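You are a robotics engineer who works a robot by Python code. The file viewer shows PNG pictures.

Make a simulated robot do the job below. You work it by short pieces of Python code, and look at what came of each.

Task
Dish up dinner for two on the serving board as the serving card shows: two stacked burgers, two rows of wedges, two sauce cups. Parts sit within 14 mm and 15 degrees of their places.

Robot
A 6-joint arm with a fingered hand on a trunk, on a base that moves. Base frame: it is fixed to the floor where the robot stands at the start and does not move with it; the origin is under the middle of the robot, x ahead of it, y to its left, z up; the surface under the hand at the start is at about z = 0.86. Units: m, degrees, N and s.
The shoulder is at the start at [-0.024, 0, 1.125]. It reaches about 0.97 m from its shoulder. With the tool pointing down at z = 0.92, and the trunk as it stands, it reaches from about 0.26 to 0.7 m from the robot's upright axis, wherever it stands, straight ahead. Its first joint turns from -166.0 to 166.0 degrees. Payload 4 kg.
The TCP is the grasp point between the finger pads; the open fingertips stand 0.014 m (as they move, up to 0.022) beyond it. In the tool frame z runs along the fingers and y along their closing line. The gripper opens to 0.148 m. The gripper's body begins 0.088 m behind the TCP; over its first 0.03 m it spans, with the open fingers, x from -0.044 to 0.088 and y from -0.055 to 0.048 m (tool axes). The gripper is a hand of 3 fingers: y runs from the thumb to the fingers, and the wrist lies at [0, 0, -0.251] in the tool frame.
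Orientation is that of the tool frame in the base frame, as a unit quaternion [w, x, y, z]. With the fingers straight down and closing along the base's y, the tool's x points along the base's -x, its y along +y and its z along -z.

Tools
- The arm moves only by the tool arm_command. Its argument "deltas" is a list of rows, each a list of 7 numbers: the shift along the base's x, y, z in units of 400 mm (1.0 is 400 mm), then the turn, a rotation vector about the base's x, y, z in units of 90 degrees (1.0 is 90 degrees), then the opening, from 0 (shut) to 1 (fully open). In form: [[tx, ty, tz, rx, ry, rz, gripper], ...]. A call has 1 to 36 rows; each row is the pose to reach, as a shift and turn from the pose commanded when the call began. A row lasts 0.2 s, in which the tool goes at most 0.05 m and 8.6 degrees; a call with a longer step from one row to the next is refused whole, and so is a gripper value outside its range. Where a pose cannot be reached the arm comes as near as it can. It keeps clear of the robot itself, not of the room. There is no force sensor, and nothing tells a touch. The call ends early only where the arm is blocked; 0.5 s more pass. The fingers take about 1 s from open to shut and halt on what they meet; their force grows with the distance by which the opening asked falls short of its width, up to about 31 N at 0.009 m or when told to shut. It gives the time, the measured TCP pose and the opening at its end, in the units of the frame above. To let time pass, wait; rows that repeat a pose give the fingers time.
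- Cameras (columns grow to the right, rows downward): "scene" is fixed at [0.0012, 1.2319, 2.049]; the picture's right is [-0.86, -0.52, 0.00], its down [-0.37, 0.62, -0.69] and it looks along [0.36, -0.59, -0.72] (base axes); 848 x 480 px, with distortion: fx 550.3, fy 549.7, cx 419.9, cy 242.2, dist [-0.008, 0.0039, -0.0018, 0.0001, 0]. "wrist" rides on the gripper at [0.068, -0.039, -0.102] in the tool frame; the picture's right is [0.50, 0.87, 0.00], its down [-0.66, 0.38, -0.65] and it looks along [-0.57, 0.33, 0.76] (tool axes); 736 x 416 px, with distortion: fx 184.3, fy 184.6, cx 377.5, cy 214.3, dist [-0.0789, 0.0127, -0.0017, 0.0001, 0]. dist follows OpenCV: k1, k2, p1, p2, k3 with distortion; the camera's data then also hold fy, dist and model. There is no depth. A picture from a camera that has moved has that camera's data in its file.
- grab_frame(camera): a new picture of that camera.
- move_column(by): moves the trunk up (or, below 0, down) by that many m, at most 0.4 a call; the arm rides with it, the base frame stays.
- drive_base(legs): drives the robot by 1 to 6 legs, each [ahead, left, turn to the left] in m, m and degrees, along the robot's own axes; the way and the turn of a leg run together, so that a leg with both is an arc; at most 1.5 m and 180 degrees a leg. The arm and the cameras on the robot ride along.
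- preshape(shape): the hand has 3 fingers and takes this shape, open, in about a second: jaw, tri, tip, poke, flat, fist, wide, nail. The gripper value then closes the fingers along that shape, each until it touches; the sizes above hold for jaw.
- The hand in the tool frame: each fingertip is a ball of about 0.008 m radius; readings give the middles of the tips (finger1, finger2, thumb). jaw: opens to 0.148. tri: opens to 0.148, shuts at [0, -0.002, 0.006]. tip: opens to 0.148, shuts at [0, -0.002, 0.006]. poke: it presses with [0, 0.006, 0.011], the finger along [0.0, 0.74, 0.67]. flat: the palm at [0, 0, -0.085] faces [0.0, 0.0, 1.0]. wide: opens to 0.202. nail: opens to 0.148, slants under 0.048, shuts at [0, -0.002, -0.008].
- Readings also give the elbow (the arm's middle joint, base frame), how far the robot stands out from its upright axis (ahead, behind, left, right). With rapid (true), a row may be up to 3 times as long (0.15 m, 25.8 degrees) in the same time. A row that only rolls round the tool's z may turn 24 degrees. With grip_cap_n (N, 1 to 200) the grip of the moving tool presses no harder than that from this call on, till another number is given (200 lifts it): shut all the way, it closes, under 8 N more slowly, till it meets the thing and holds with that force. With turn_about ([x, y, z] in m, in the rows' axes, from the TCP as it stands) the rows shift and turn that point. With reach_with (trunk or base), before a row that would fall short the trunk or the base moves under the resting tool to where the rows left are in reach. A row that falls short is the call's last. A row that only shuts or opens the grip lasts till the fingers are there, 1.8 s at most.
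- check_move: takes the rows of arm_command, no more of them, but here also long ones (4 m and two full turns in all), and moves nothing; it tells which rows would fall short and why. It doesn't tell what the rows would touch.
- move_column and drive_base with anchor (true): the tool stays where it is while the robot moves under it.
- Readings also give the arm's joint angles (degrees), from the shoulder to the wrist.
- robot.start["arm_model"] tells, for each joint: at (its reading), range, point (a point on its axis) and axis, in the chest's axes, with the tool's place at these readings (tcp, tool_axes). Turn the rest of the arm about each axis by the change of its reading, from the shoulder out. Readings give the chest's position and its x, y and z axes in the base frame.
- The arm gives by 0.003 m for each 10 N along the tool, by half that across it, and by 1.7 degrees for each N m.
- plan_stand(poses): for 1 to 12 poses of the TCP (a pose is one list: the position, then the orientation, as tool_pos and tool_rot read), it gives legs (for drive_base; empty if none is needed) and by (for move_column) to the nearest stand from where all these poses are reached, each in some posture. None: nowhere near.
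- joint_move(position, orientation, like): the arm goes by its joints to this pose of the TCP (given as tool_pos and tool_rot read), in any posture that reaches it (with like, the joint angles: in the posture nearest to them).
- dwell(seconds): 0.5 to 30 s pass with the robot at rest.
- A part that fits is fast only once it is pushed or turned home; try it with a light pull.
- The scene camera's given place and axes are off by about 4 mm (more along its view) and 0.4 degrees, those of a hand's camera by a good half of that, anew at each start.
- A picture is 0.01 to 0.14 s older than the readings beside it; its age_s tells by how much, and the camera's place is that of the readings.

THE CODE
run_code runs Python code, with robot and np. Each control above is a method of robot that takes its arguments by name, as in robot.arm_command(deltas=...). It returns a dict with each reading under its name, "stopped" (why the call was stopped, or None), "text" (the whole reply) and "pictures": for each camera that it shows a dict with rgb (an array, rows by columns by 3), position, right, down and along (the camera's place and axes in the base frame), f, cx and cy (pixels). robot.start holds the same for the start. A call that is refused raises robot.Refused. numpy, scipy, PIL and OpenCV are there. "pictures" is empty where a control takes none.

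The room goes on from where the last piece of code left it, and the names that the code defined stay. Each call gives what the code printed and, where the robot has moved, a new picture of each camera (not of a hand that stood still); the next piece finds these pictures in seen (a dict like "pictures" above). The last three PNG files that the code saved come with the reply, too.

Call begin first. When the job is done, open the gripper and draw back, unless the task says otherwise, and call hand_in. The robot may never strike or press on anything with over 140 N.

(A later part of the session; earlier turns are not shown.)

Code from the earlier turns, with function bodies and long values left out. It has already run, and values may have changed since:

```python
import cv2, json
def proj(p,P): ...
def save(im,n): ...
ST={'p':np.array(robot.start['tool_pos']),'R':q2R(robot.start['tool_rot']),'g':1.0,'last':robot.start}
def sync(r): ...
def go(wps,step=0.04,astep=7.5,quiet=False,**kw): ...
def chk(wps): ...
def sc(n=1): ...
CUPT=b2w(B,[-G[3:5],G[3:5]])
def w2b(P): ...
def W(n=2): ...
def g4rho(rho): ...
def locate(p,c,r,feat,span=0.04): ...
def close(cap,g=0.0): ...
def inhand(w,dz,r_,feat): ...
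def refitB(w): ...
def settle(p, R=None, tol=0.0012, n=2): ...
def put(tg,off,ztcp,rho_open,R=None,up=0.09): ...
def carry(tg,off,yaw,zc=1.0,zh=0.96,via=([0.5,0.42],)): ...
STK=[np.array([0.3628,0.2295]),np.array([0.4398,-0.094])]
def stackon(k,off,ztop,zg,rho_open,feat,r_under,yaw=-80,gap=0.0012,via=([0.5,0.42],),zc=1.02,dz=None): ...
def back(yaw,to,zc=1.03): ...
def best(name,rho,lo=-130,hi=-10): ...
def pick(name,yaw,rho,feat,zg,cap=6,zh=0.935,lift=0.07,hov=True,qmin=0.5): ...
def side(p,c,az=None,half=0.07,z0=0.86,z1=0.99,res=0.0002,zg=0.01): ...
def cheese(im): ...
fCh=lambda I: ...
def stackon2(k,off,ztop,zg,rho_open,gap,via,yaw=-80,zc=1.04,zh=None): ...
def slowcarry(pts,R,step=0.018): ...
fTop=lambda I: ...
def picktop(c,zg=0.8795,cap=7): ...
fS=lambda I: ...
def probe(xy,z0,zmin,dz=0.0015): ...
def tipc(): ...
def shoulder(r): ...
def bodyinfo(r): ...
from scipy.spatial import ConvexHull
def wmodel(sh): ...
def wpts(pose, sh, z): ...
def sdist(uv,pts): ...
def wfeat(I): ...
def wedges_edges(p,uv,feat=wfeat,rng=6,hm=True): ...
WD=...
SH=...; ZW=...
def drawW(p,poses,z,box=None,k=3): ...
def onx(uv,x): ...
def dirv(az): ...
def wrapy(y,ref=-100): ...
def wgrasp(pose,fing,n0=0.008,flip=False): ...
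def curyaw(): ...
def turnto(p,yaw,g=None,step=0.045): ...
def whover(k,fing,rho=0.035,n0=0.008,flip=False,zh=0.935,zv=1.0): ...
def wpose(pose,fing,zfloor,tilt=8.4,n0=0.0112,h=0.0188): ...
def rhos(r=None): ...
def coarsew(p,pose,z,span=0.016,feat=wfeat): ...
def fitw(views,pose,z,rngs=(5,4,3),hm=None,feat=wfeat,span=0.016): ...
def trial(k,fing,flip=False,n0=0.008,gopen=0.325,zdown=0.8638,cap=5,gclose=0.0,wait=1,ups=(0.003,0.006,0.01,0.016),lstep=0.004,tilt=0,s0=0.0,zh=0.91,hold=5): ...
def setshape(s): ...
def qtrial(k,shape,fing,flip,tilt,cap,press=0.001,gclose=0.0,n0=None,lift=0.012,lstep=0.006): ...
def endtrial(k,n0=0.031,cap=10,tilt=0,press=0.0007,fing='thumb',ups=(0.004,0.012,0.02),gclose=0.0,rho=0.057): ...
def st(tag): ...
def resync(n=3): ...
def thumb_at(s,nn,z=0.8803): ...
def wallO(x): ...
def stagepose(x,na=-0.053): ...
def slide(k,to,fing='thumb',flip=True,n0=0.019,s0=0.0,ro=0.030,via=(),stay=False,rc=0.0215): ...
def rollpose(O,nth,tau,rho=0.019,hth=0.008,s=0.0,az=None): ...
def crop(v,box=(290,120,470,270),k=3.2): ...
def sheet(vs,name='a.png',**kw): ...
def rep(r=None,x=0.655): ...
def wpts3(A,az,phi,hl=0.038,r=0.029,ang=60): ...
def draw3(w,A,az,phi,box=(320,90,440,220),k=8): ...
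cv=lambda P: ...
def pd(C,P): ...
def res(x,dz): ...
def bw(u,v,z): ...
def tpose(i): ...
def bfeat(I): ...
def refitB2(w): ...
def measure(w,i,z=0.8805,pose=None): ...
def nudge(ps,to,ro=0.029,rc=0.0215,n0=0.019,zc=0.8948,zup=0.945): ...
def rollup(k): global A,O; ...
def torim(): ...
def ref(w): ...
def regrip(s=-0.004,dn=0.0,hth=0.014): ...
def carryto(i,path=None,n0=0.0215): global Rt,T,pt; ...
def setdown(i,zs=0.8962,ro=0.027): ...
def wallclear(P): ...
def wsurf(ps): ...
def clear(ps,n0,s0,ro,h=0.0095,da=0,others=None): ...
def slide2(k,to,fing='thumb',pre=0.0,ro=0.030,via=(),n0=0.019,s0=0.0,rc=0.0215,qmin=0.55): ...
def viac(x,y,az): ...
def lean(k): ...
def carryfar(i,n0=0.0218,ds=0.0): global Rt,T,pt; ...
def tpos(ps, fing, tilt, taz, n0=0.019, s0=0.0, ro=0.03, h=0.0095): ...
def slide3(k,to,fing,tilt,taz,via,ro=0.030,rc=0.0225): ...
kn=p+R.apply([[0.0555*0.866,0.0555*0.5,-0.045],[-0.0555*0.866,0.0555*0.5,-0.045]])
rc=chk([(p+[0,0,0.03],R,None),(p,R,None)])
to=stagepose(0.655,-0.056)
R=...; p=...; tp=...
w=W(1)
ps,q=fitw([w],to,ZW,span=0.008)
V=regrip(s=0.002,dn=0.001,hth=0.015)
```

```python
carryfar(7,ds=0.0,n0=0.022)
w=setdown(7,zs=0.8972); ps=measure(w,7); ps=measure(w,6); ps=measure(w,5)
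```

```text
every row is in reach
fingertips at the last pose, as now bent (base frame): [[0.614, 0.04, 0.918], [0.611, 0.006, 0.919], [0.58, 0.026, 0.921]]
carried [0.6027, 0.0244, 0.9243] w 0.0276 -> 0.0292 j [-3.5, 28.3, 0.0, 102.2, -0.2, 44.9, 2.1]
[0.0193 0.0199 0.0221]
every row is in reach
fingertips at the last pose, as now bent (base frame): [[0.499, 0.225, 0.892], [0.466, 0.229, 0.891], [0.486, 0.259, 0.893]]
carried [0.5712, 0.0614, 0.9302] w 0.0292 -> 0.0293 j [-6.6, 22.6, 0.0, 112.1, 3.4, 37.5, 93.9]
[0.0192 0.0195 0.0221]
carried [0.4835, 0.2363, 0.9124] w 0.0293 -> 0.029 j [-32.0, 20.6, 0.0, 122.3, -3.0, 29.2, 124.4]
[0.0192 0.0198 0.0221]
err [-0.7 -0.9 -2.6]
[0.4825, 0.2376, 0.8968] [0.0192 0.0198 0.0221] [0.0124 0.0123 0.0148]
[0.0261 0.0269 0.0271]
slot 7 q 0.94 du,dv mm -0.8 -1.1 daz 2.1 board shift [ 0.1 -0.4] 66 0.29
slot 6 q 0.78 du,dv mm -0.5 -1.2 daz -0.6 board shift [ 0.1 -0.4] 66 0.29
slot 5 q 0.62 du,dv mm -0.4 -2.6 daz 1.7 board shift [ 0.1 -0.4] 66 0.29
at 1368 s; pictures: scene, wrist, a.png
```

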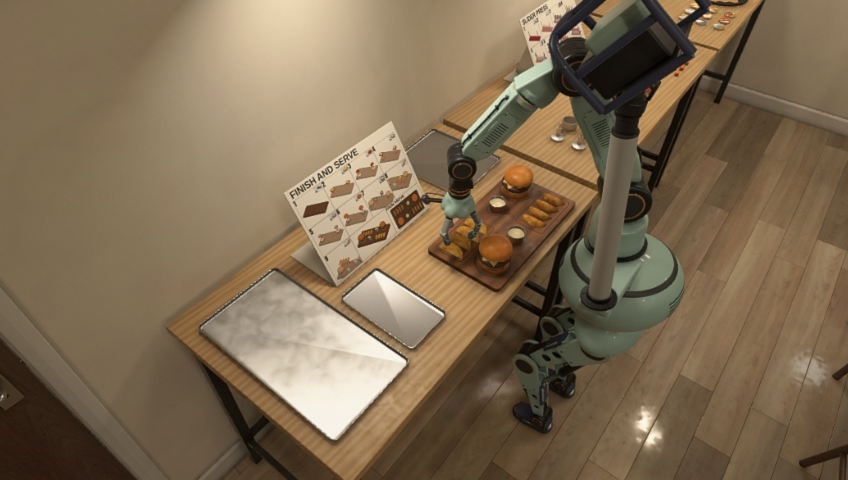

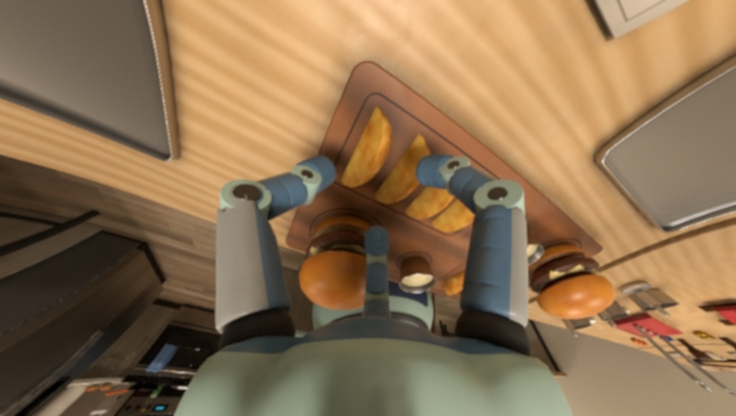

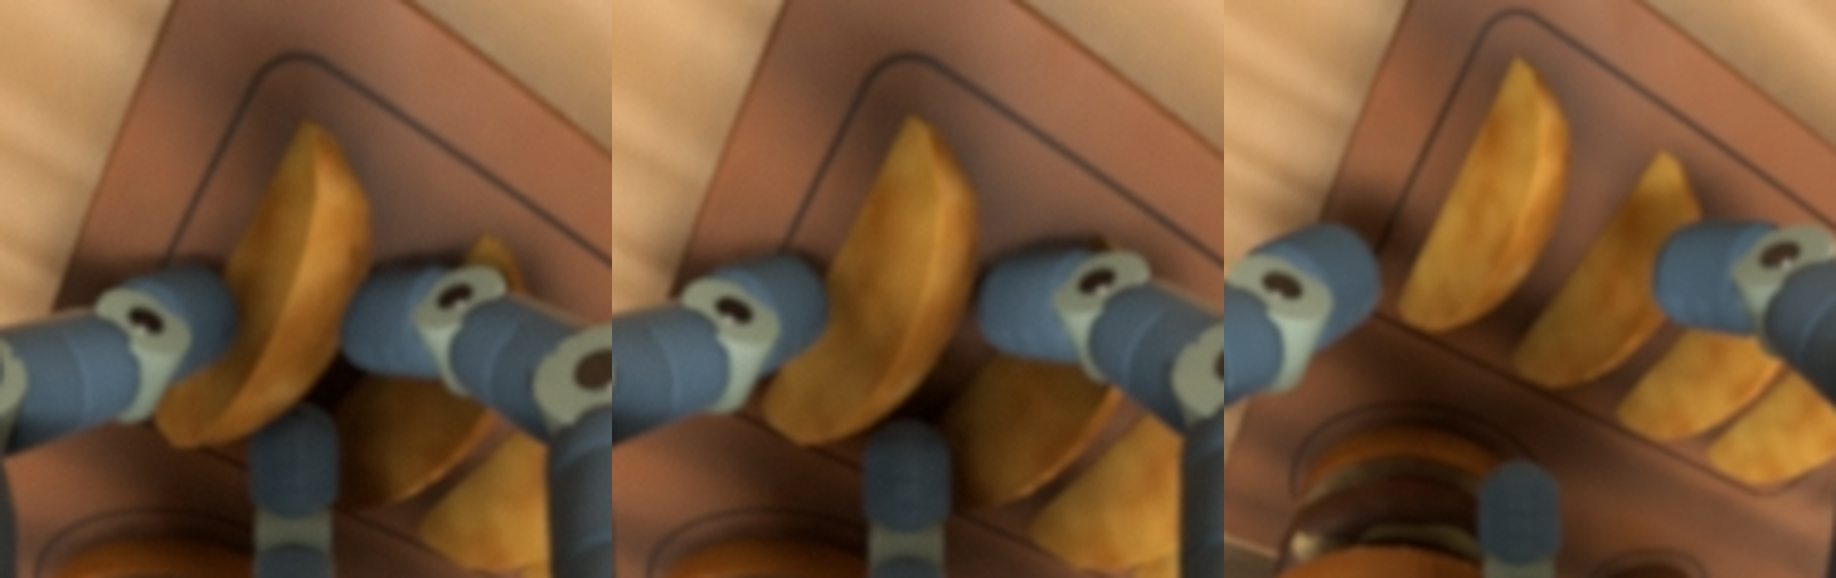

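```python
WD.pop(8,None)
go([(np.r_[ST['p'][:2],1.03],None,None,0.03),([0.46,0.14,1.08],None,None,0.04)],quiet=True,grip_cap_n=200)
go([(None,None,1.0)],quiet=True)
turnto([0.50,0.16,1.06],-37)
wc=W(3)
save(crop(wc,box=(170,130,600,400),k=3.5),'a.png')
print(ST['last']['text'])
```

```text
time: 1375.1
tool_pos: [0.4988, 0.1595, 1.0599]
tool_rot: [0.0, 0.318, 0.948, 0.001]
grip_width: 0.1478
shape: jaw
fingertips: [[0.0706, 0.0413, 0.0066], [-0.0708, 0.0406, 0.0059], [-0.0002, -0.0817, 0.0059]]
joint angles: [-23.7, 3.7, 0.0, 116.1, -3.8, 53.4, -33.9]
elbow: [0.2158, 0.0652, 1.485]
joints allow a turn about the tool's z of: [200.0, -130.0]
trunk travel left (down, up): [-0.275, 0.041]
robot x, y, heading: [0.1302, 0.0455, -6.9]
stands out: [0.443, 0.278, 0.34, 0.26]
chest position: [0.0765, 0.0546, 1.1298]
chest axes: [[0.9844, -0.1166, -0.1317], [0.1176, 0.9931, 0.0], [0.1308, -0.0155, 0.9913]]
at 1375 s; pictures: scene, wrist, a.png
```

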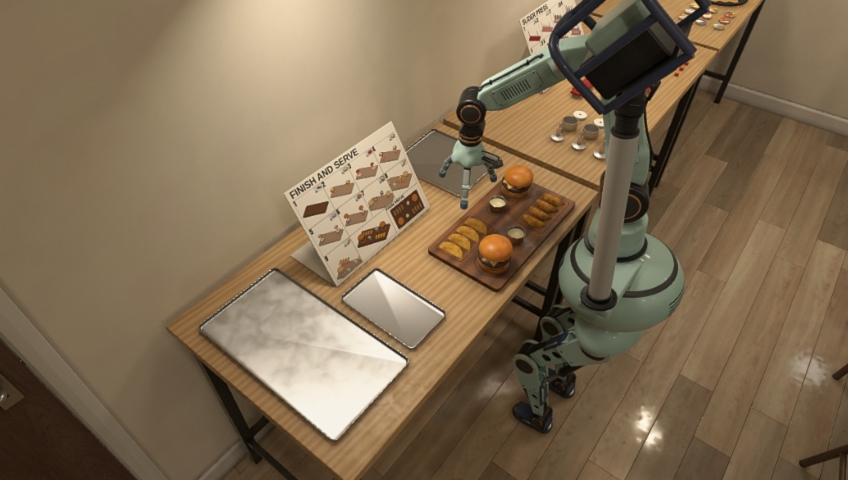

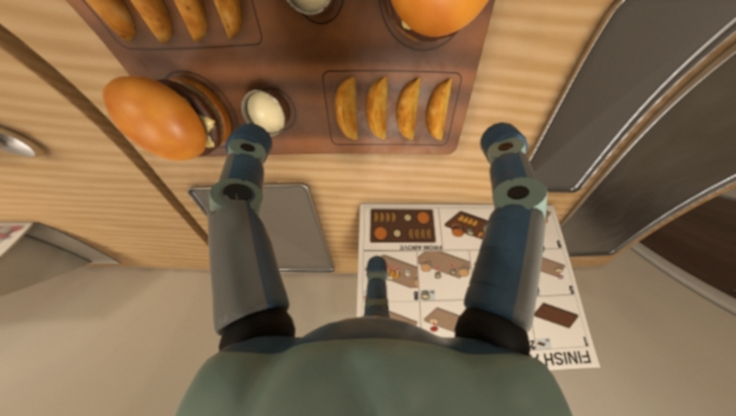

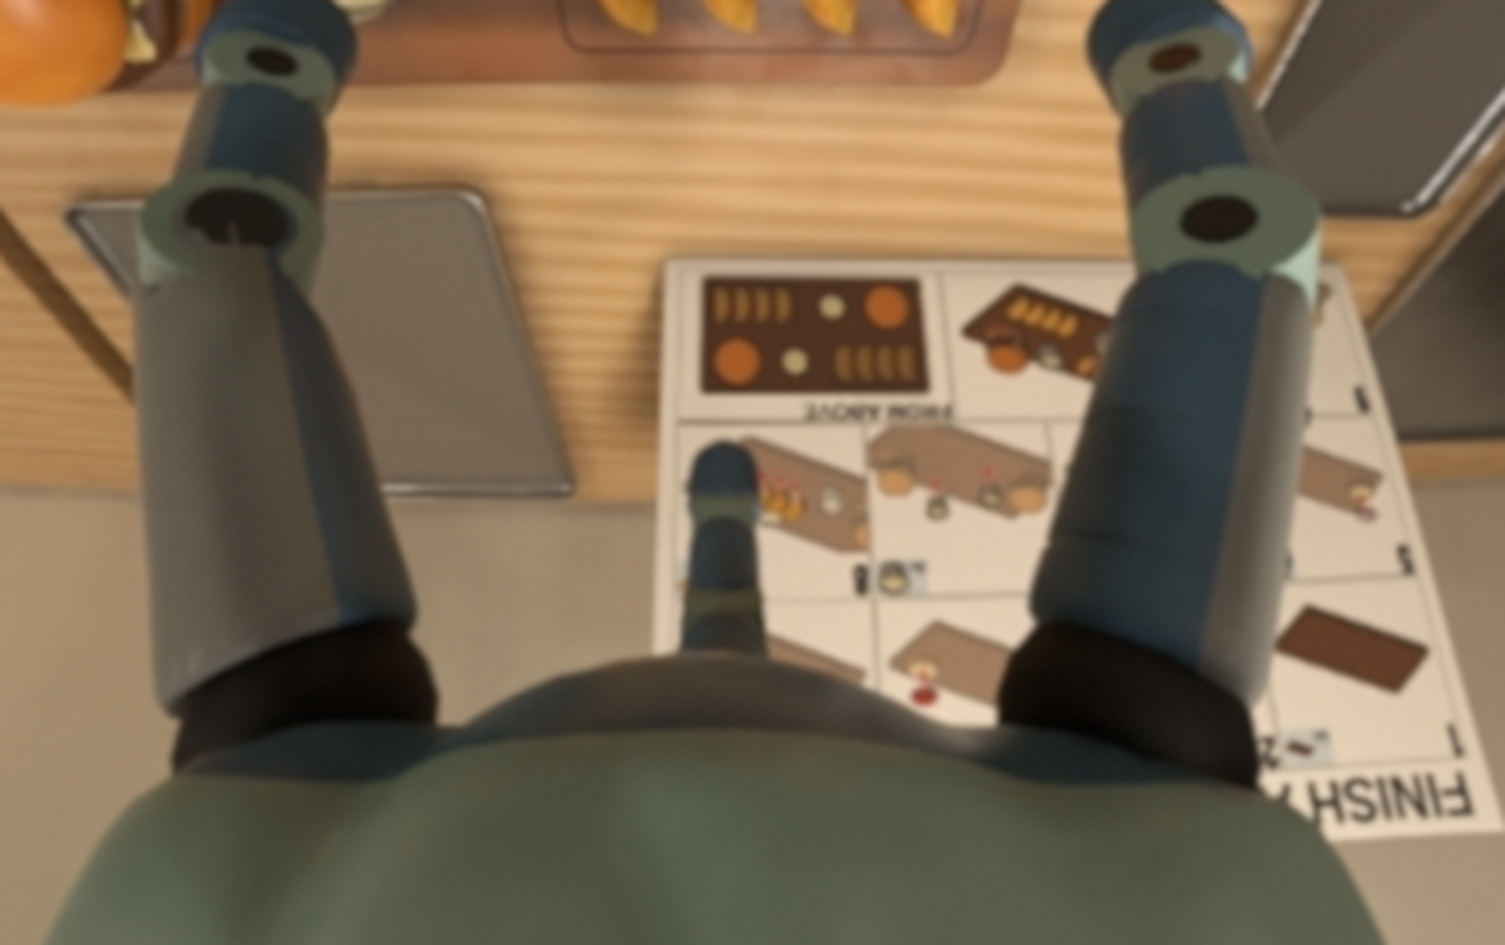

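```python
rc=chk([([0.43,0.065,1.10],None,None)])
go([([0.43,0.065,1.10],None,None,0.03)],quiet=True)
w=W(3)
for i in range(8): measure(w,i)
im=cv2.resize(w['rgb'],None,fx=3,fy=3,interpolation=cv2.INTER_CUBIC)
th=np.linspace(0,2*np.pi,60)
def ring(c,r_,z,col):
    P=np.c_[c[0]+r_*np.cos(th),c[1]+r_*np.sin(th),np.full(60,z)]; cv2.polylines(im,[((proj(w,P)+0.5)*3).astype(np.int32)],True,col,1,cv2.LINE_AA)
for c in STK: ring(c,0.046,0.945,(0,255,0))
for c in CUPT: ring(c,0.026,0.917,(0,255,0))
for i in range(8):
    uv=proj(w,wpts(tpose(i),SH,0.8805)); h=ConvexHull(uv); cv2.polylines(im,[((uv[h.vertices]+0.5)*3).astype(np.int32)],True,(0,255,0),1,cv2.LINE_AA)
save(im[0:650,500:1750],'a.png')
save(crop(wc,box=(360,200,445,250),k=12),'b.png')
s_=sc(3); save(crop(s_,box=(400,120,600,300),k=5),'c.png')
```

```text
every row is in reach
fingertips at the last pose, as now bent (base frame): [[0.398, 0.14, 1.094], [0.511, 0.054, 1.094], [0.38, -0.001, 1.094]]
slot 0 q 1.0 du,dv mm 1.3 1.4 daz 2.8 board shift [-0.7 -1.9] 96 0.28
slot 1 q 0.98 du,dv mm 0.4 2.4 daz -1.4 board shift [-0.7 -1.9] 96 0.28
slot 2 q 0.96 du,dv mm 1.0 3.3 daz 0.1 board shift [-0.7 -1.9] 96 0.28
slot 3 q 0.98 du,dv mm 0.4 1.5 daz 0.8 board shift [-0.7 -1.9] 96 0.28
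slot 4 q 0.98 du,dv mm -0.8 -0.5 daz -1.8 board shift [-0.7 -1.9] 96 0.28
slot 5 q 0.96 du,dv mm -0.8 -1.3 daz -0.7 board shift [-0.7 -1.9] 96 0.28
slot 6 q 0.9 du,dv mm -1.2 -0.4 daz -1.6 board shift [-0.7 -1.9] 96 0.28
slot 7 q 0.66 du,dv mm -2.0 -2.0 daz 0.9 board shift [-0.7 -1.9] 96 0.28
at 1377 s; pictures: scene, wrist, a.png, b.png, c.png
```

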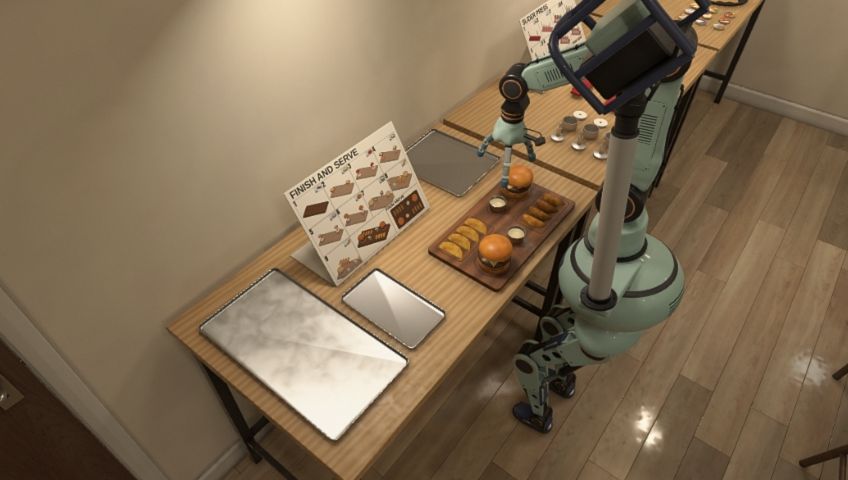

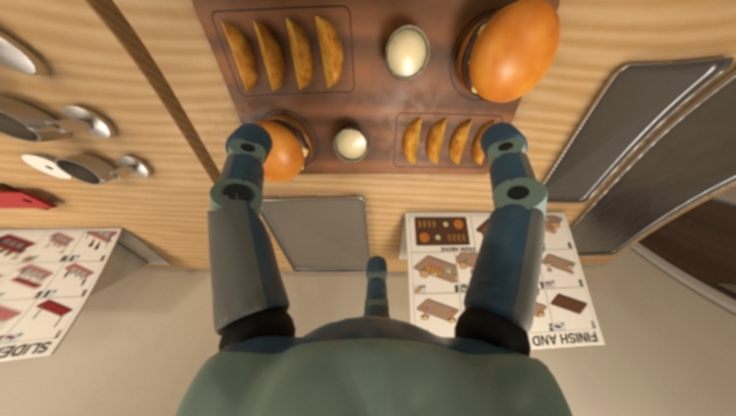

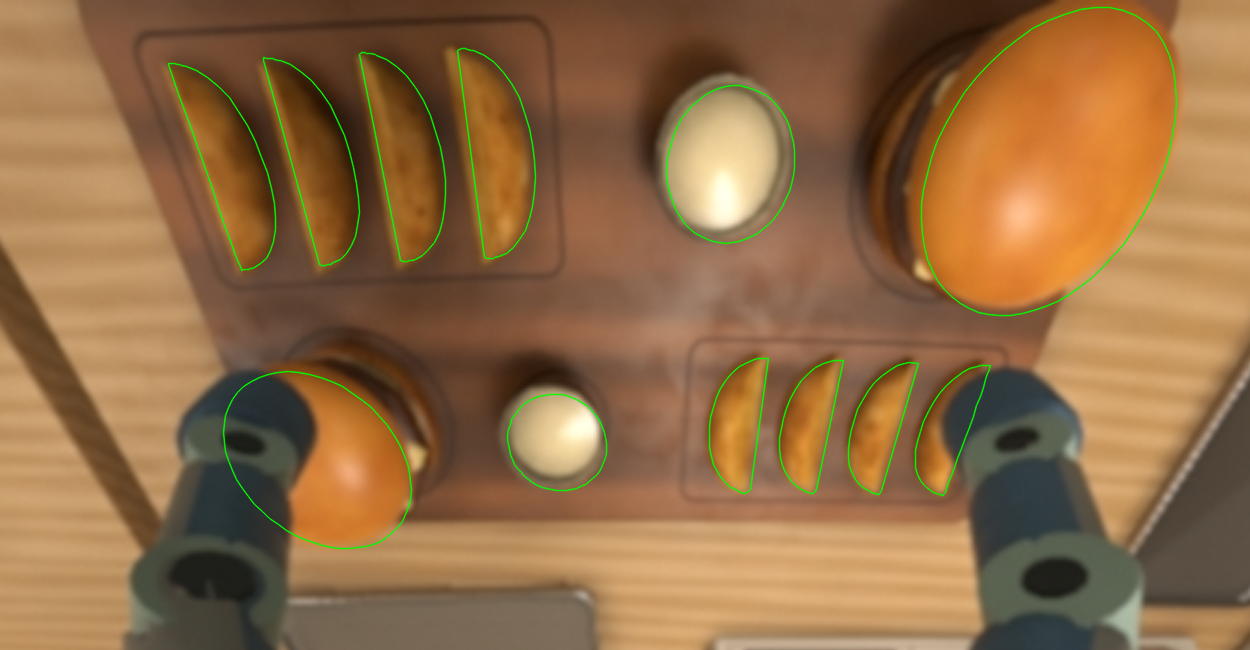

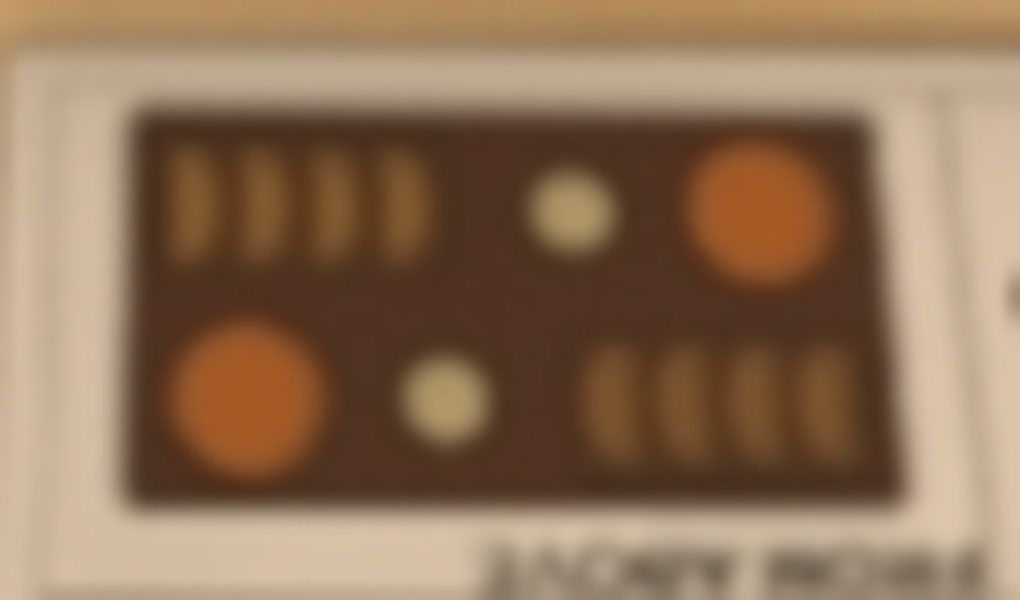

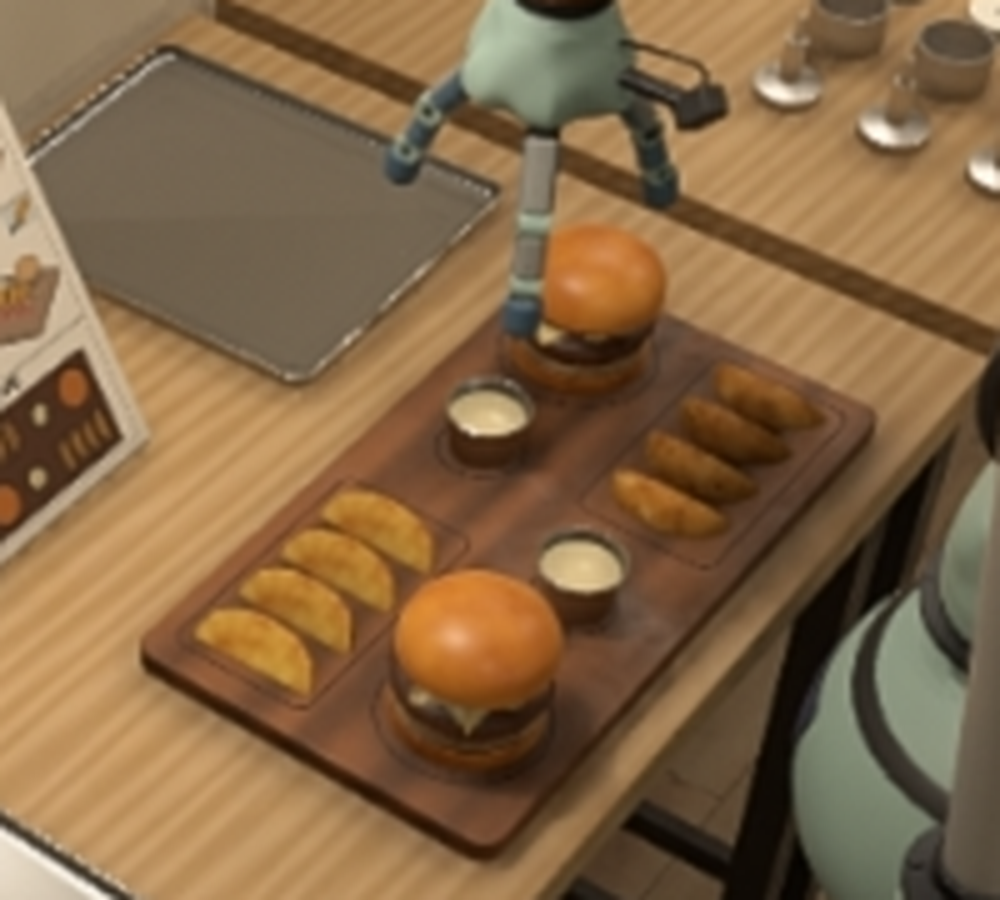

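```python
go([([0.43,0.065,1.13],None,1.0,0.03)],quiet=True)
r=robot.drive_base(legs=[[-0.2,0.03,0]]); sync(r); print(r['stopped'],r['tool_pos'],r['grip_width'])
r=robot.dwell(seconds=3)
s2=sc(3); save(np.hstack([crop(s_,box=(400,120,600,300),k=4),crop(s2,box=(400,120,600,300),k=4)]),'a.png')
s0=robot.start['pictures']['scene']; save(np.vstack([crop(s0,box=(150,90,640,450),k=2),crop(s2,box=(150,90,640,450),k=2)]),'b.png')
```

```text
None [0.2343, 0.1179, 1.1292] 0.1478
at 1382 s; pictures: scene, wrist, a.png, b.png
```

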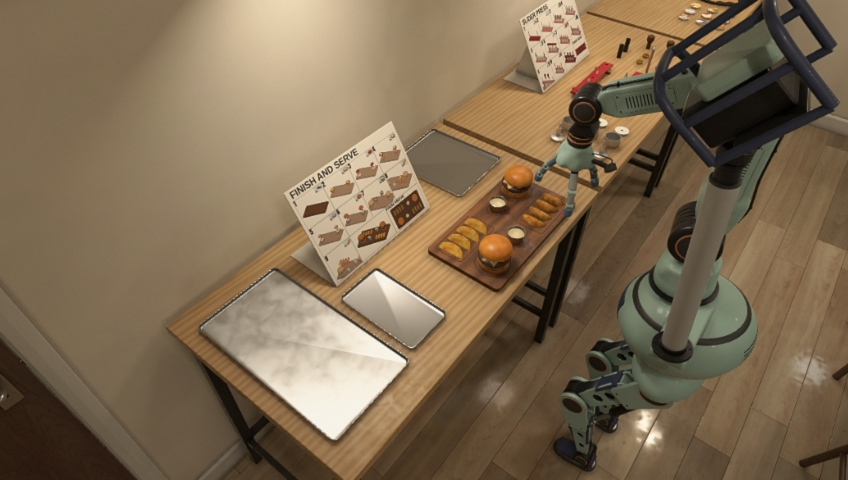

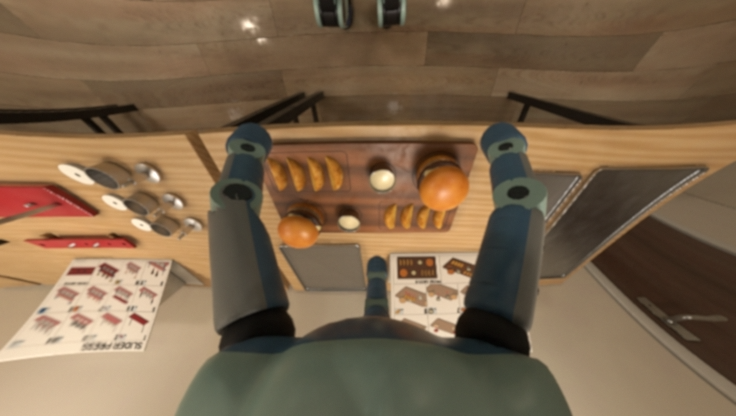

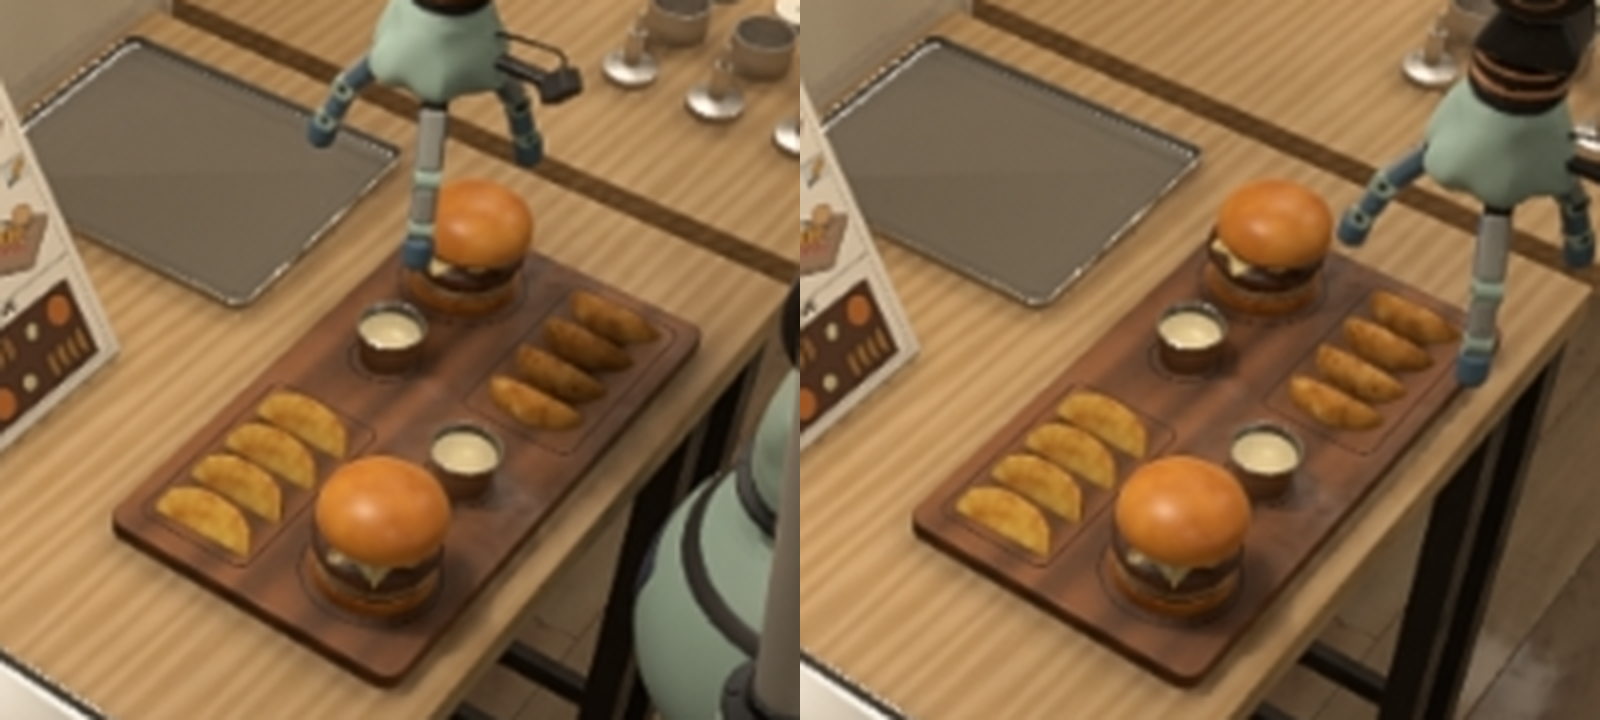

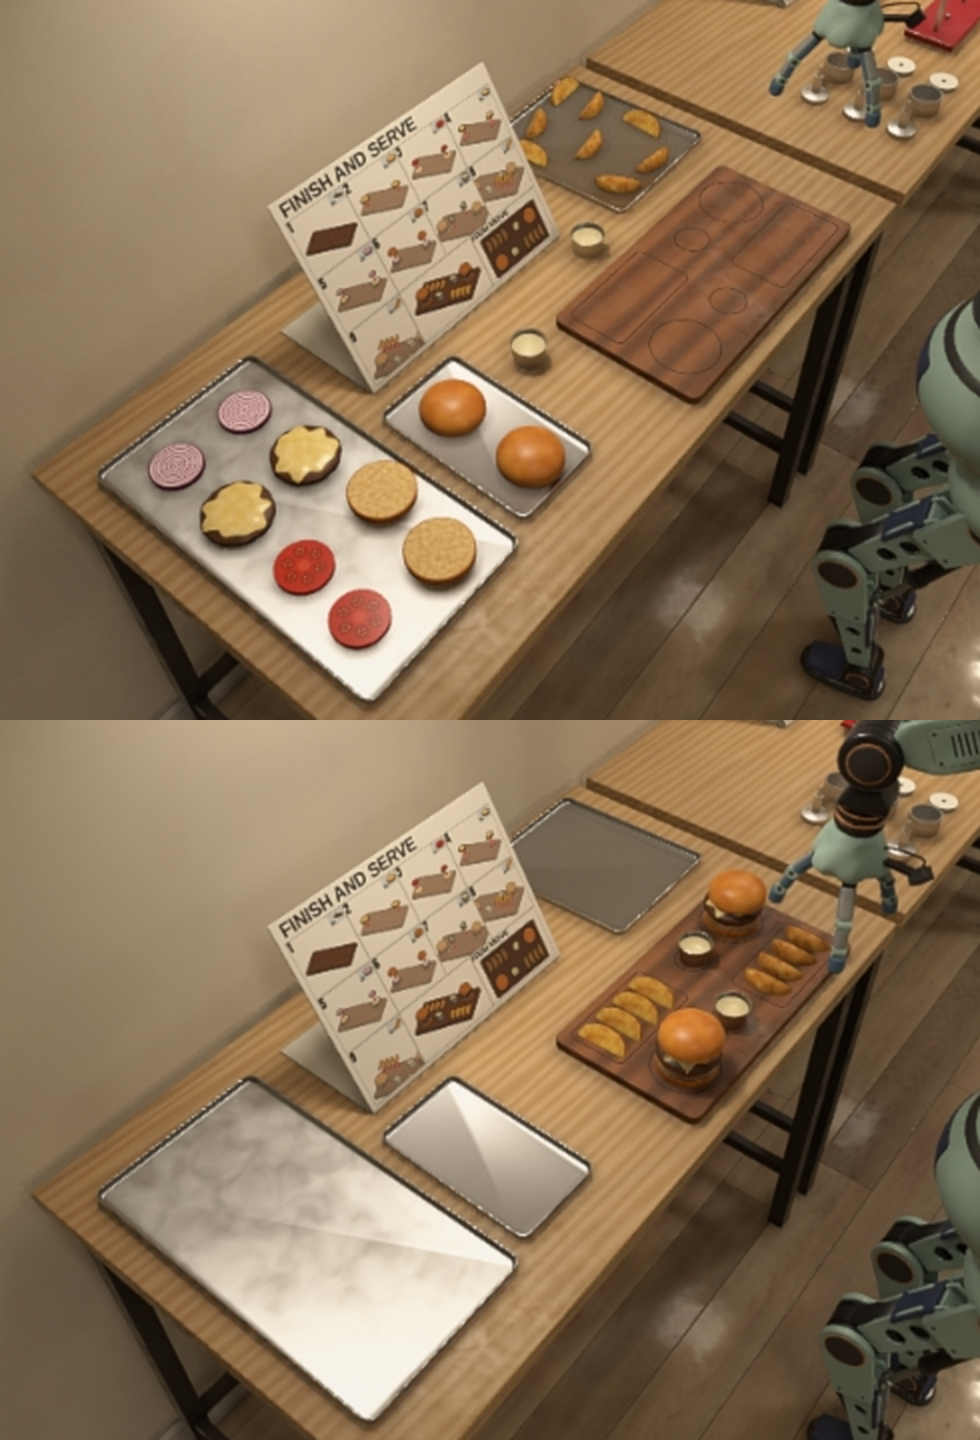

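Request:
hand_in()

```text
Handed in.
```

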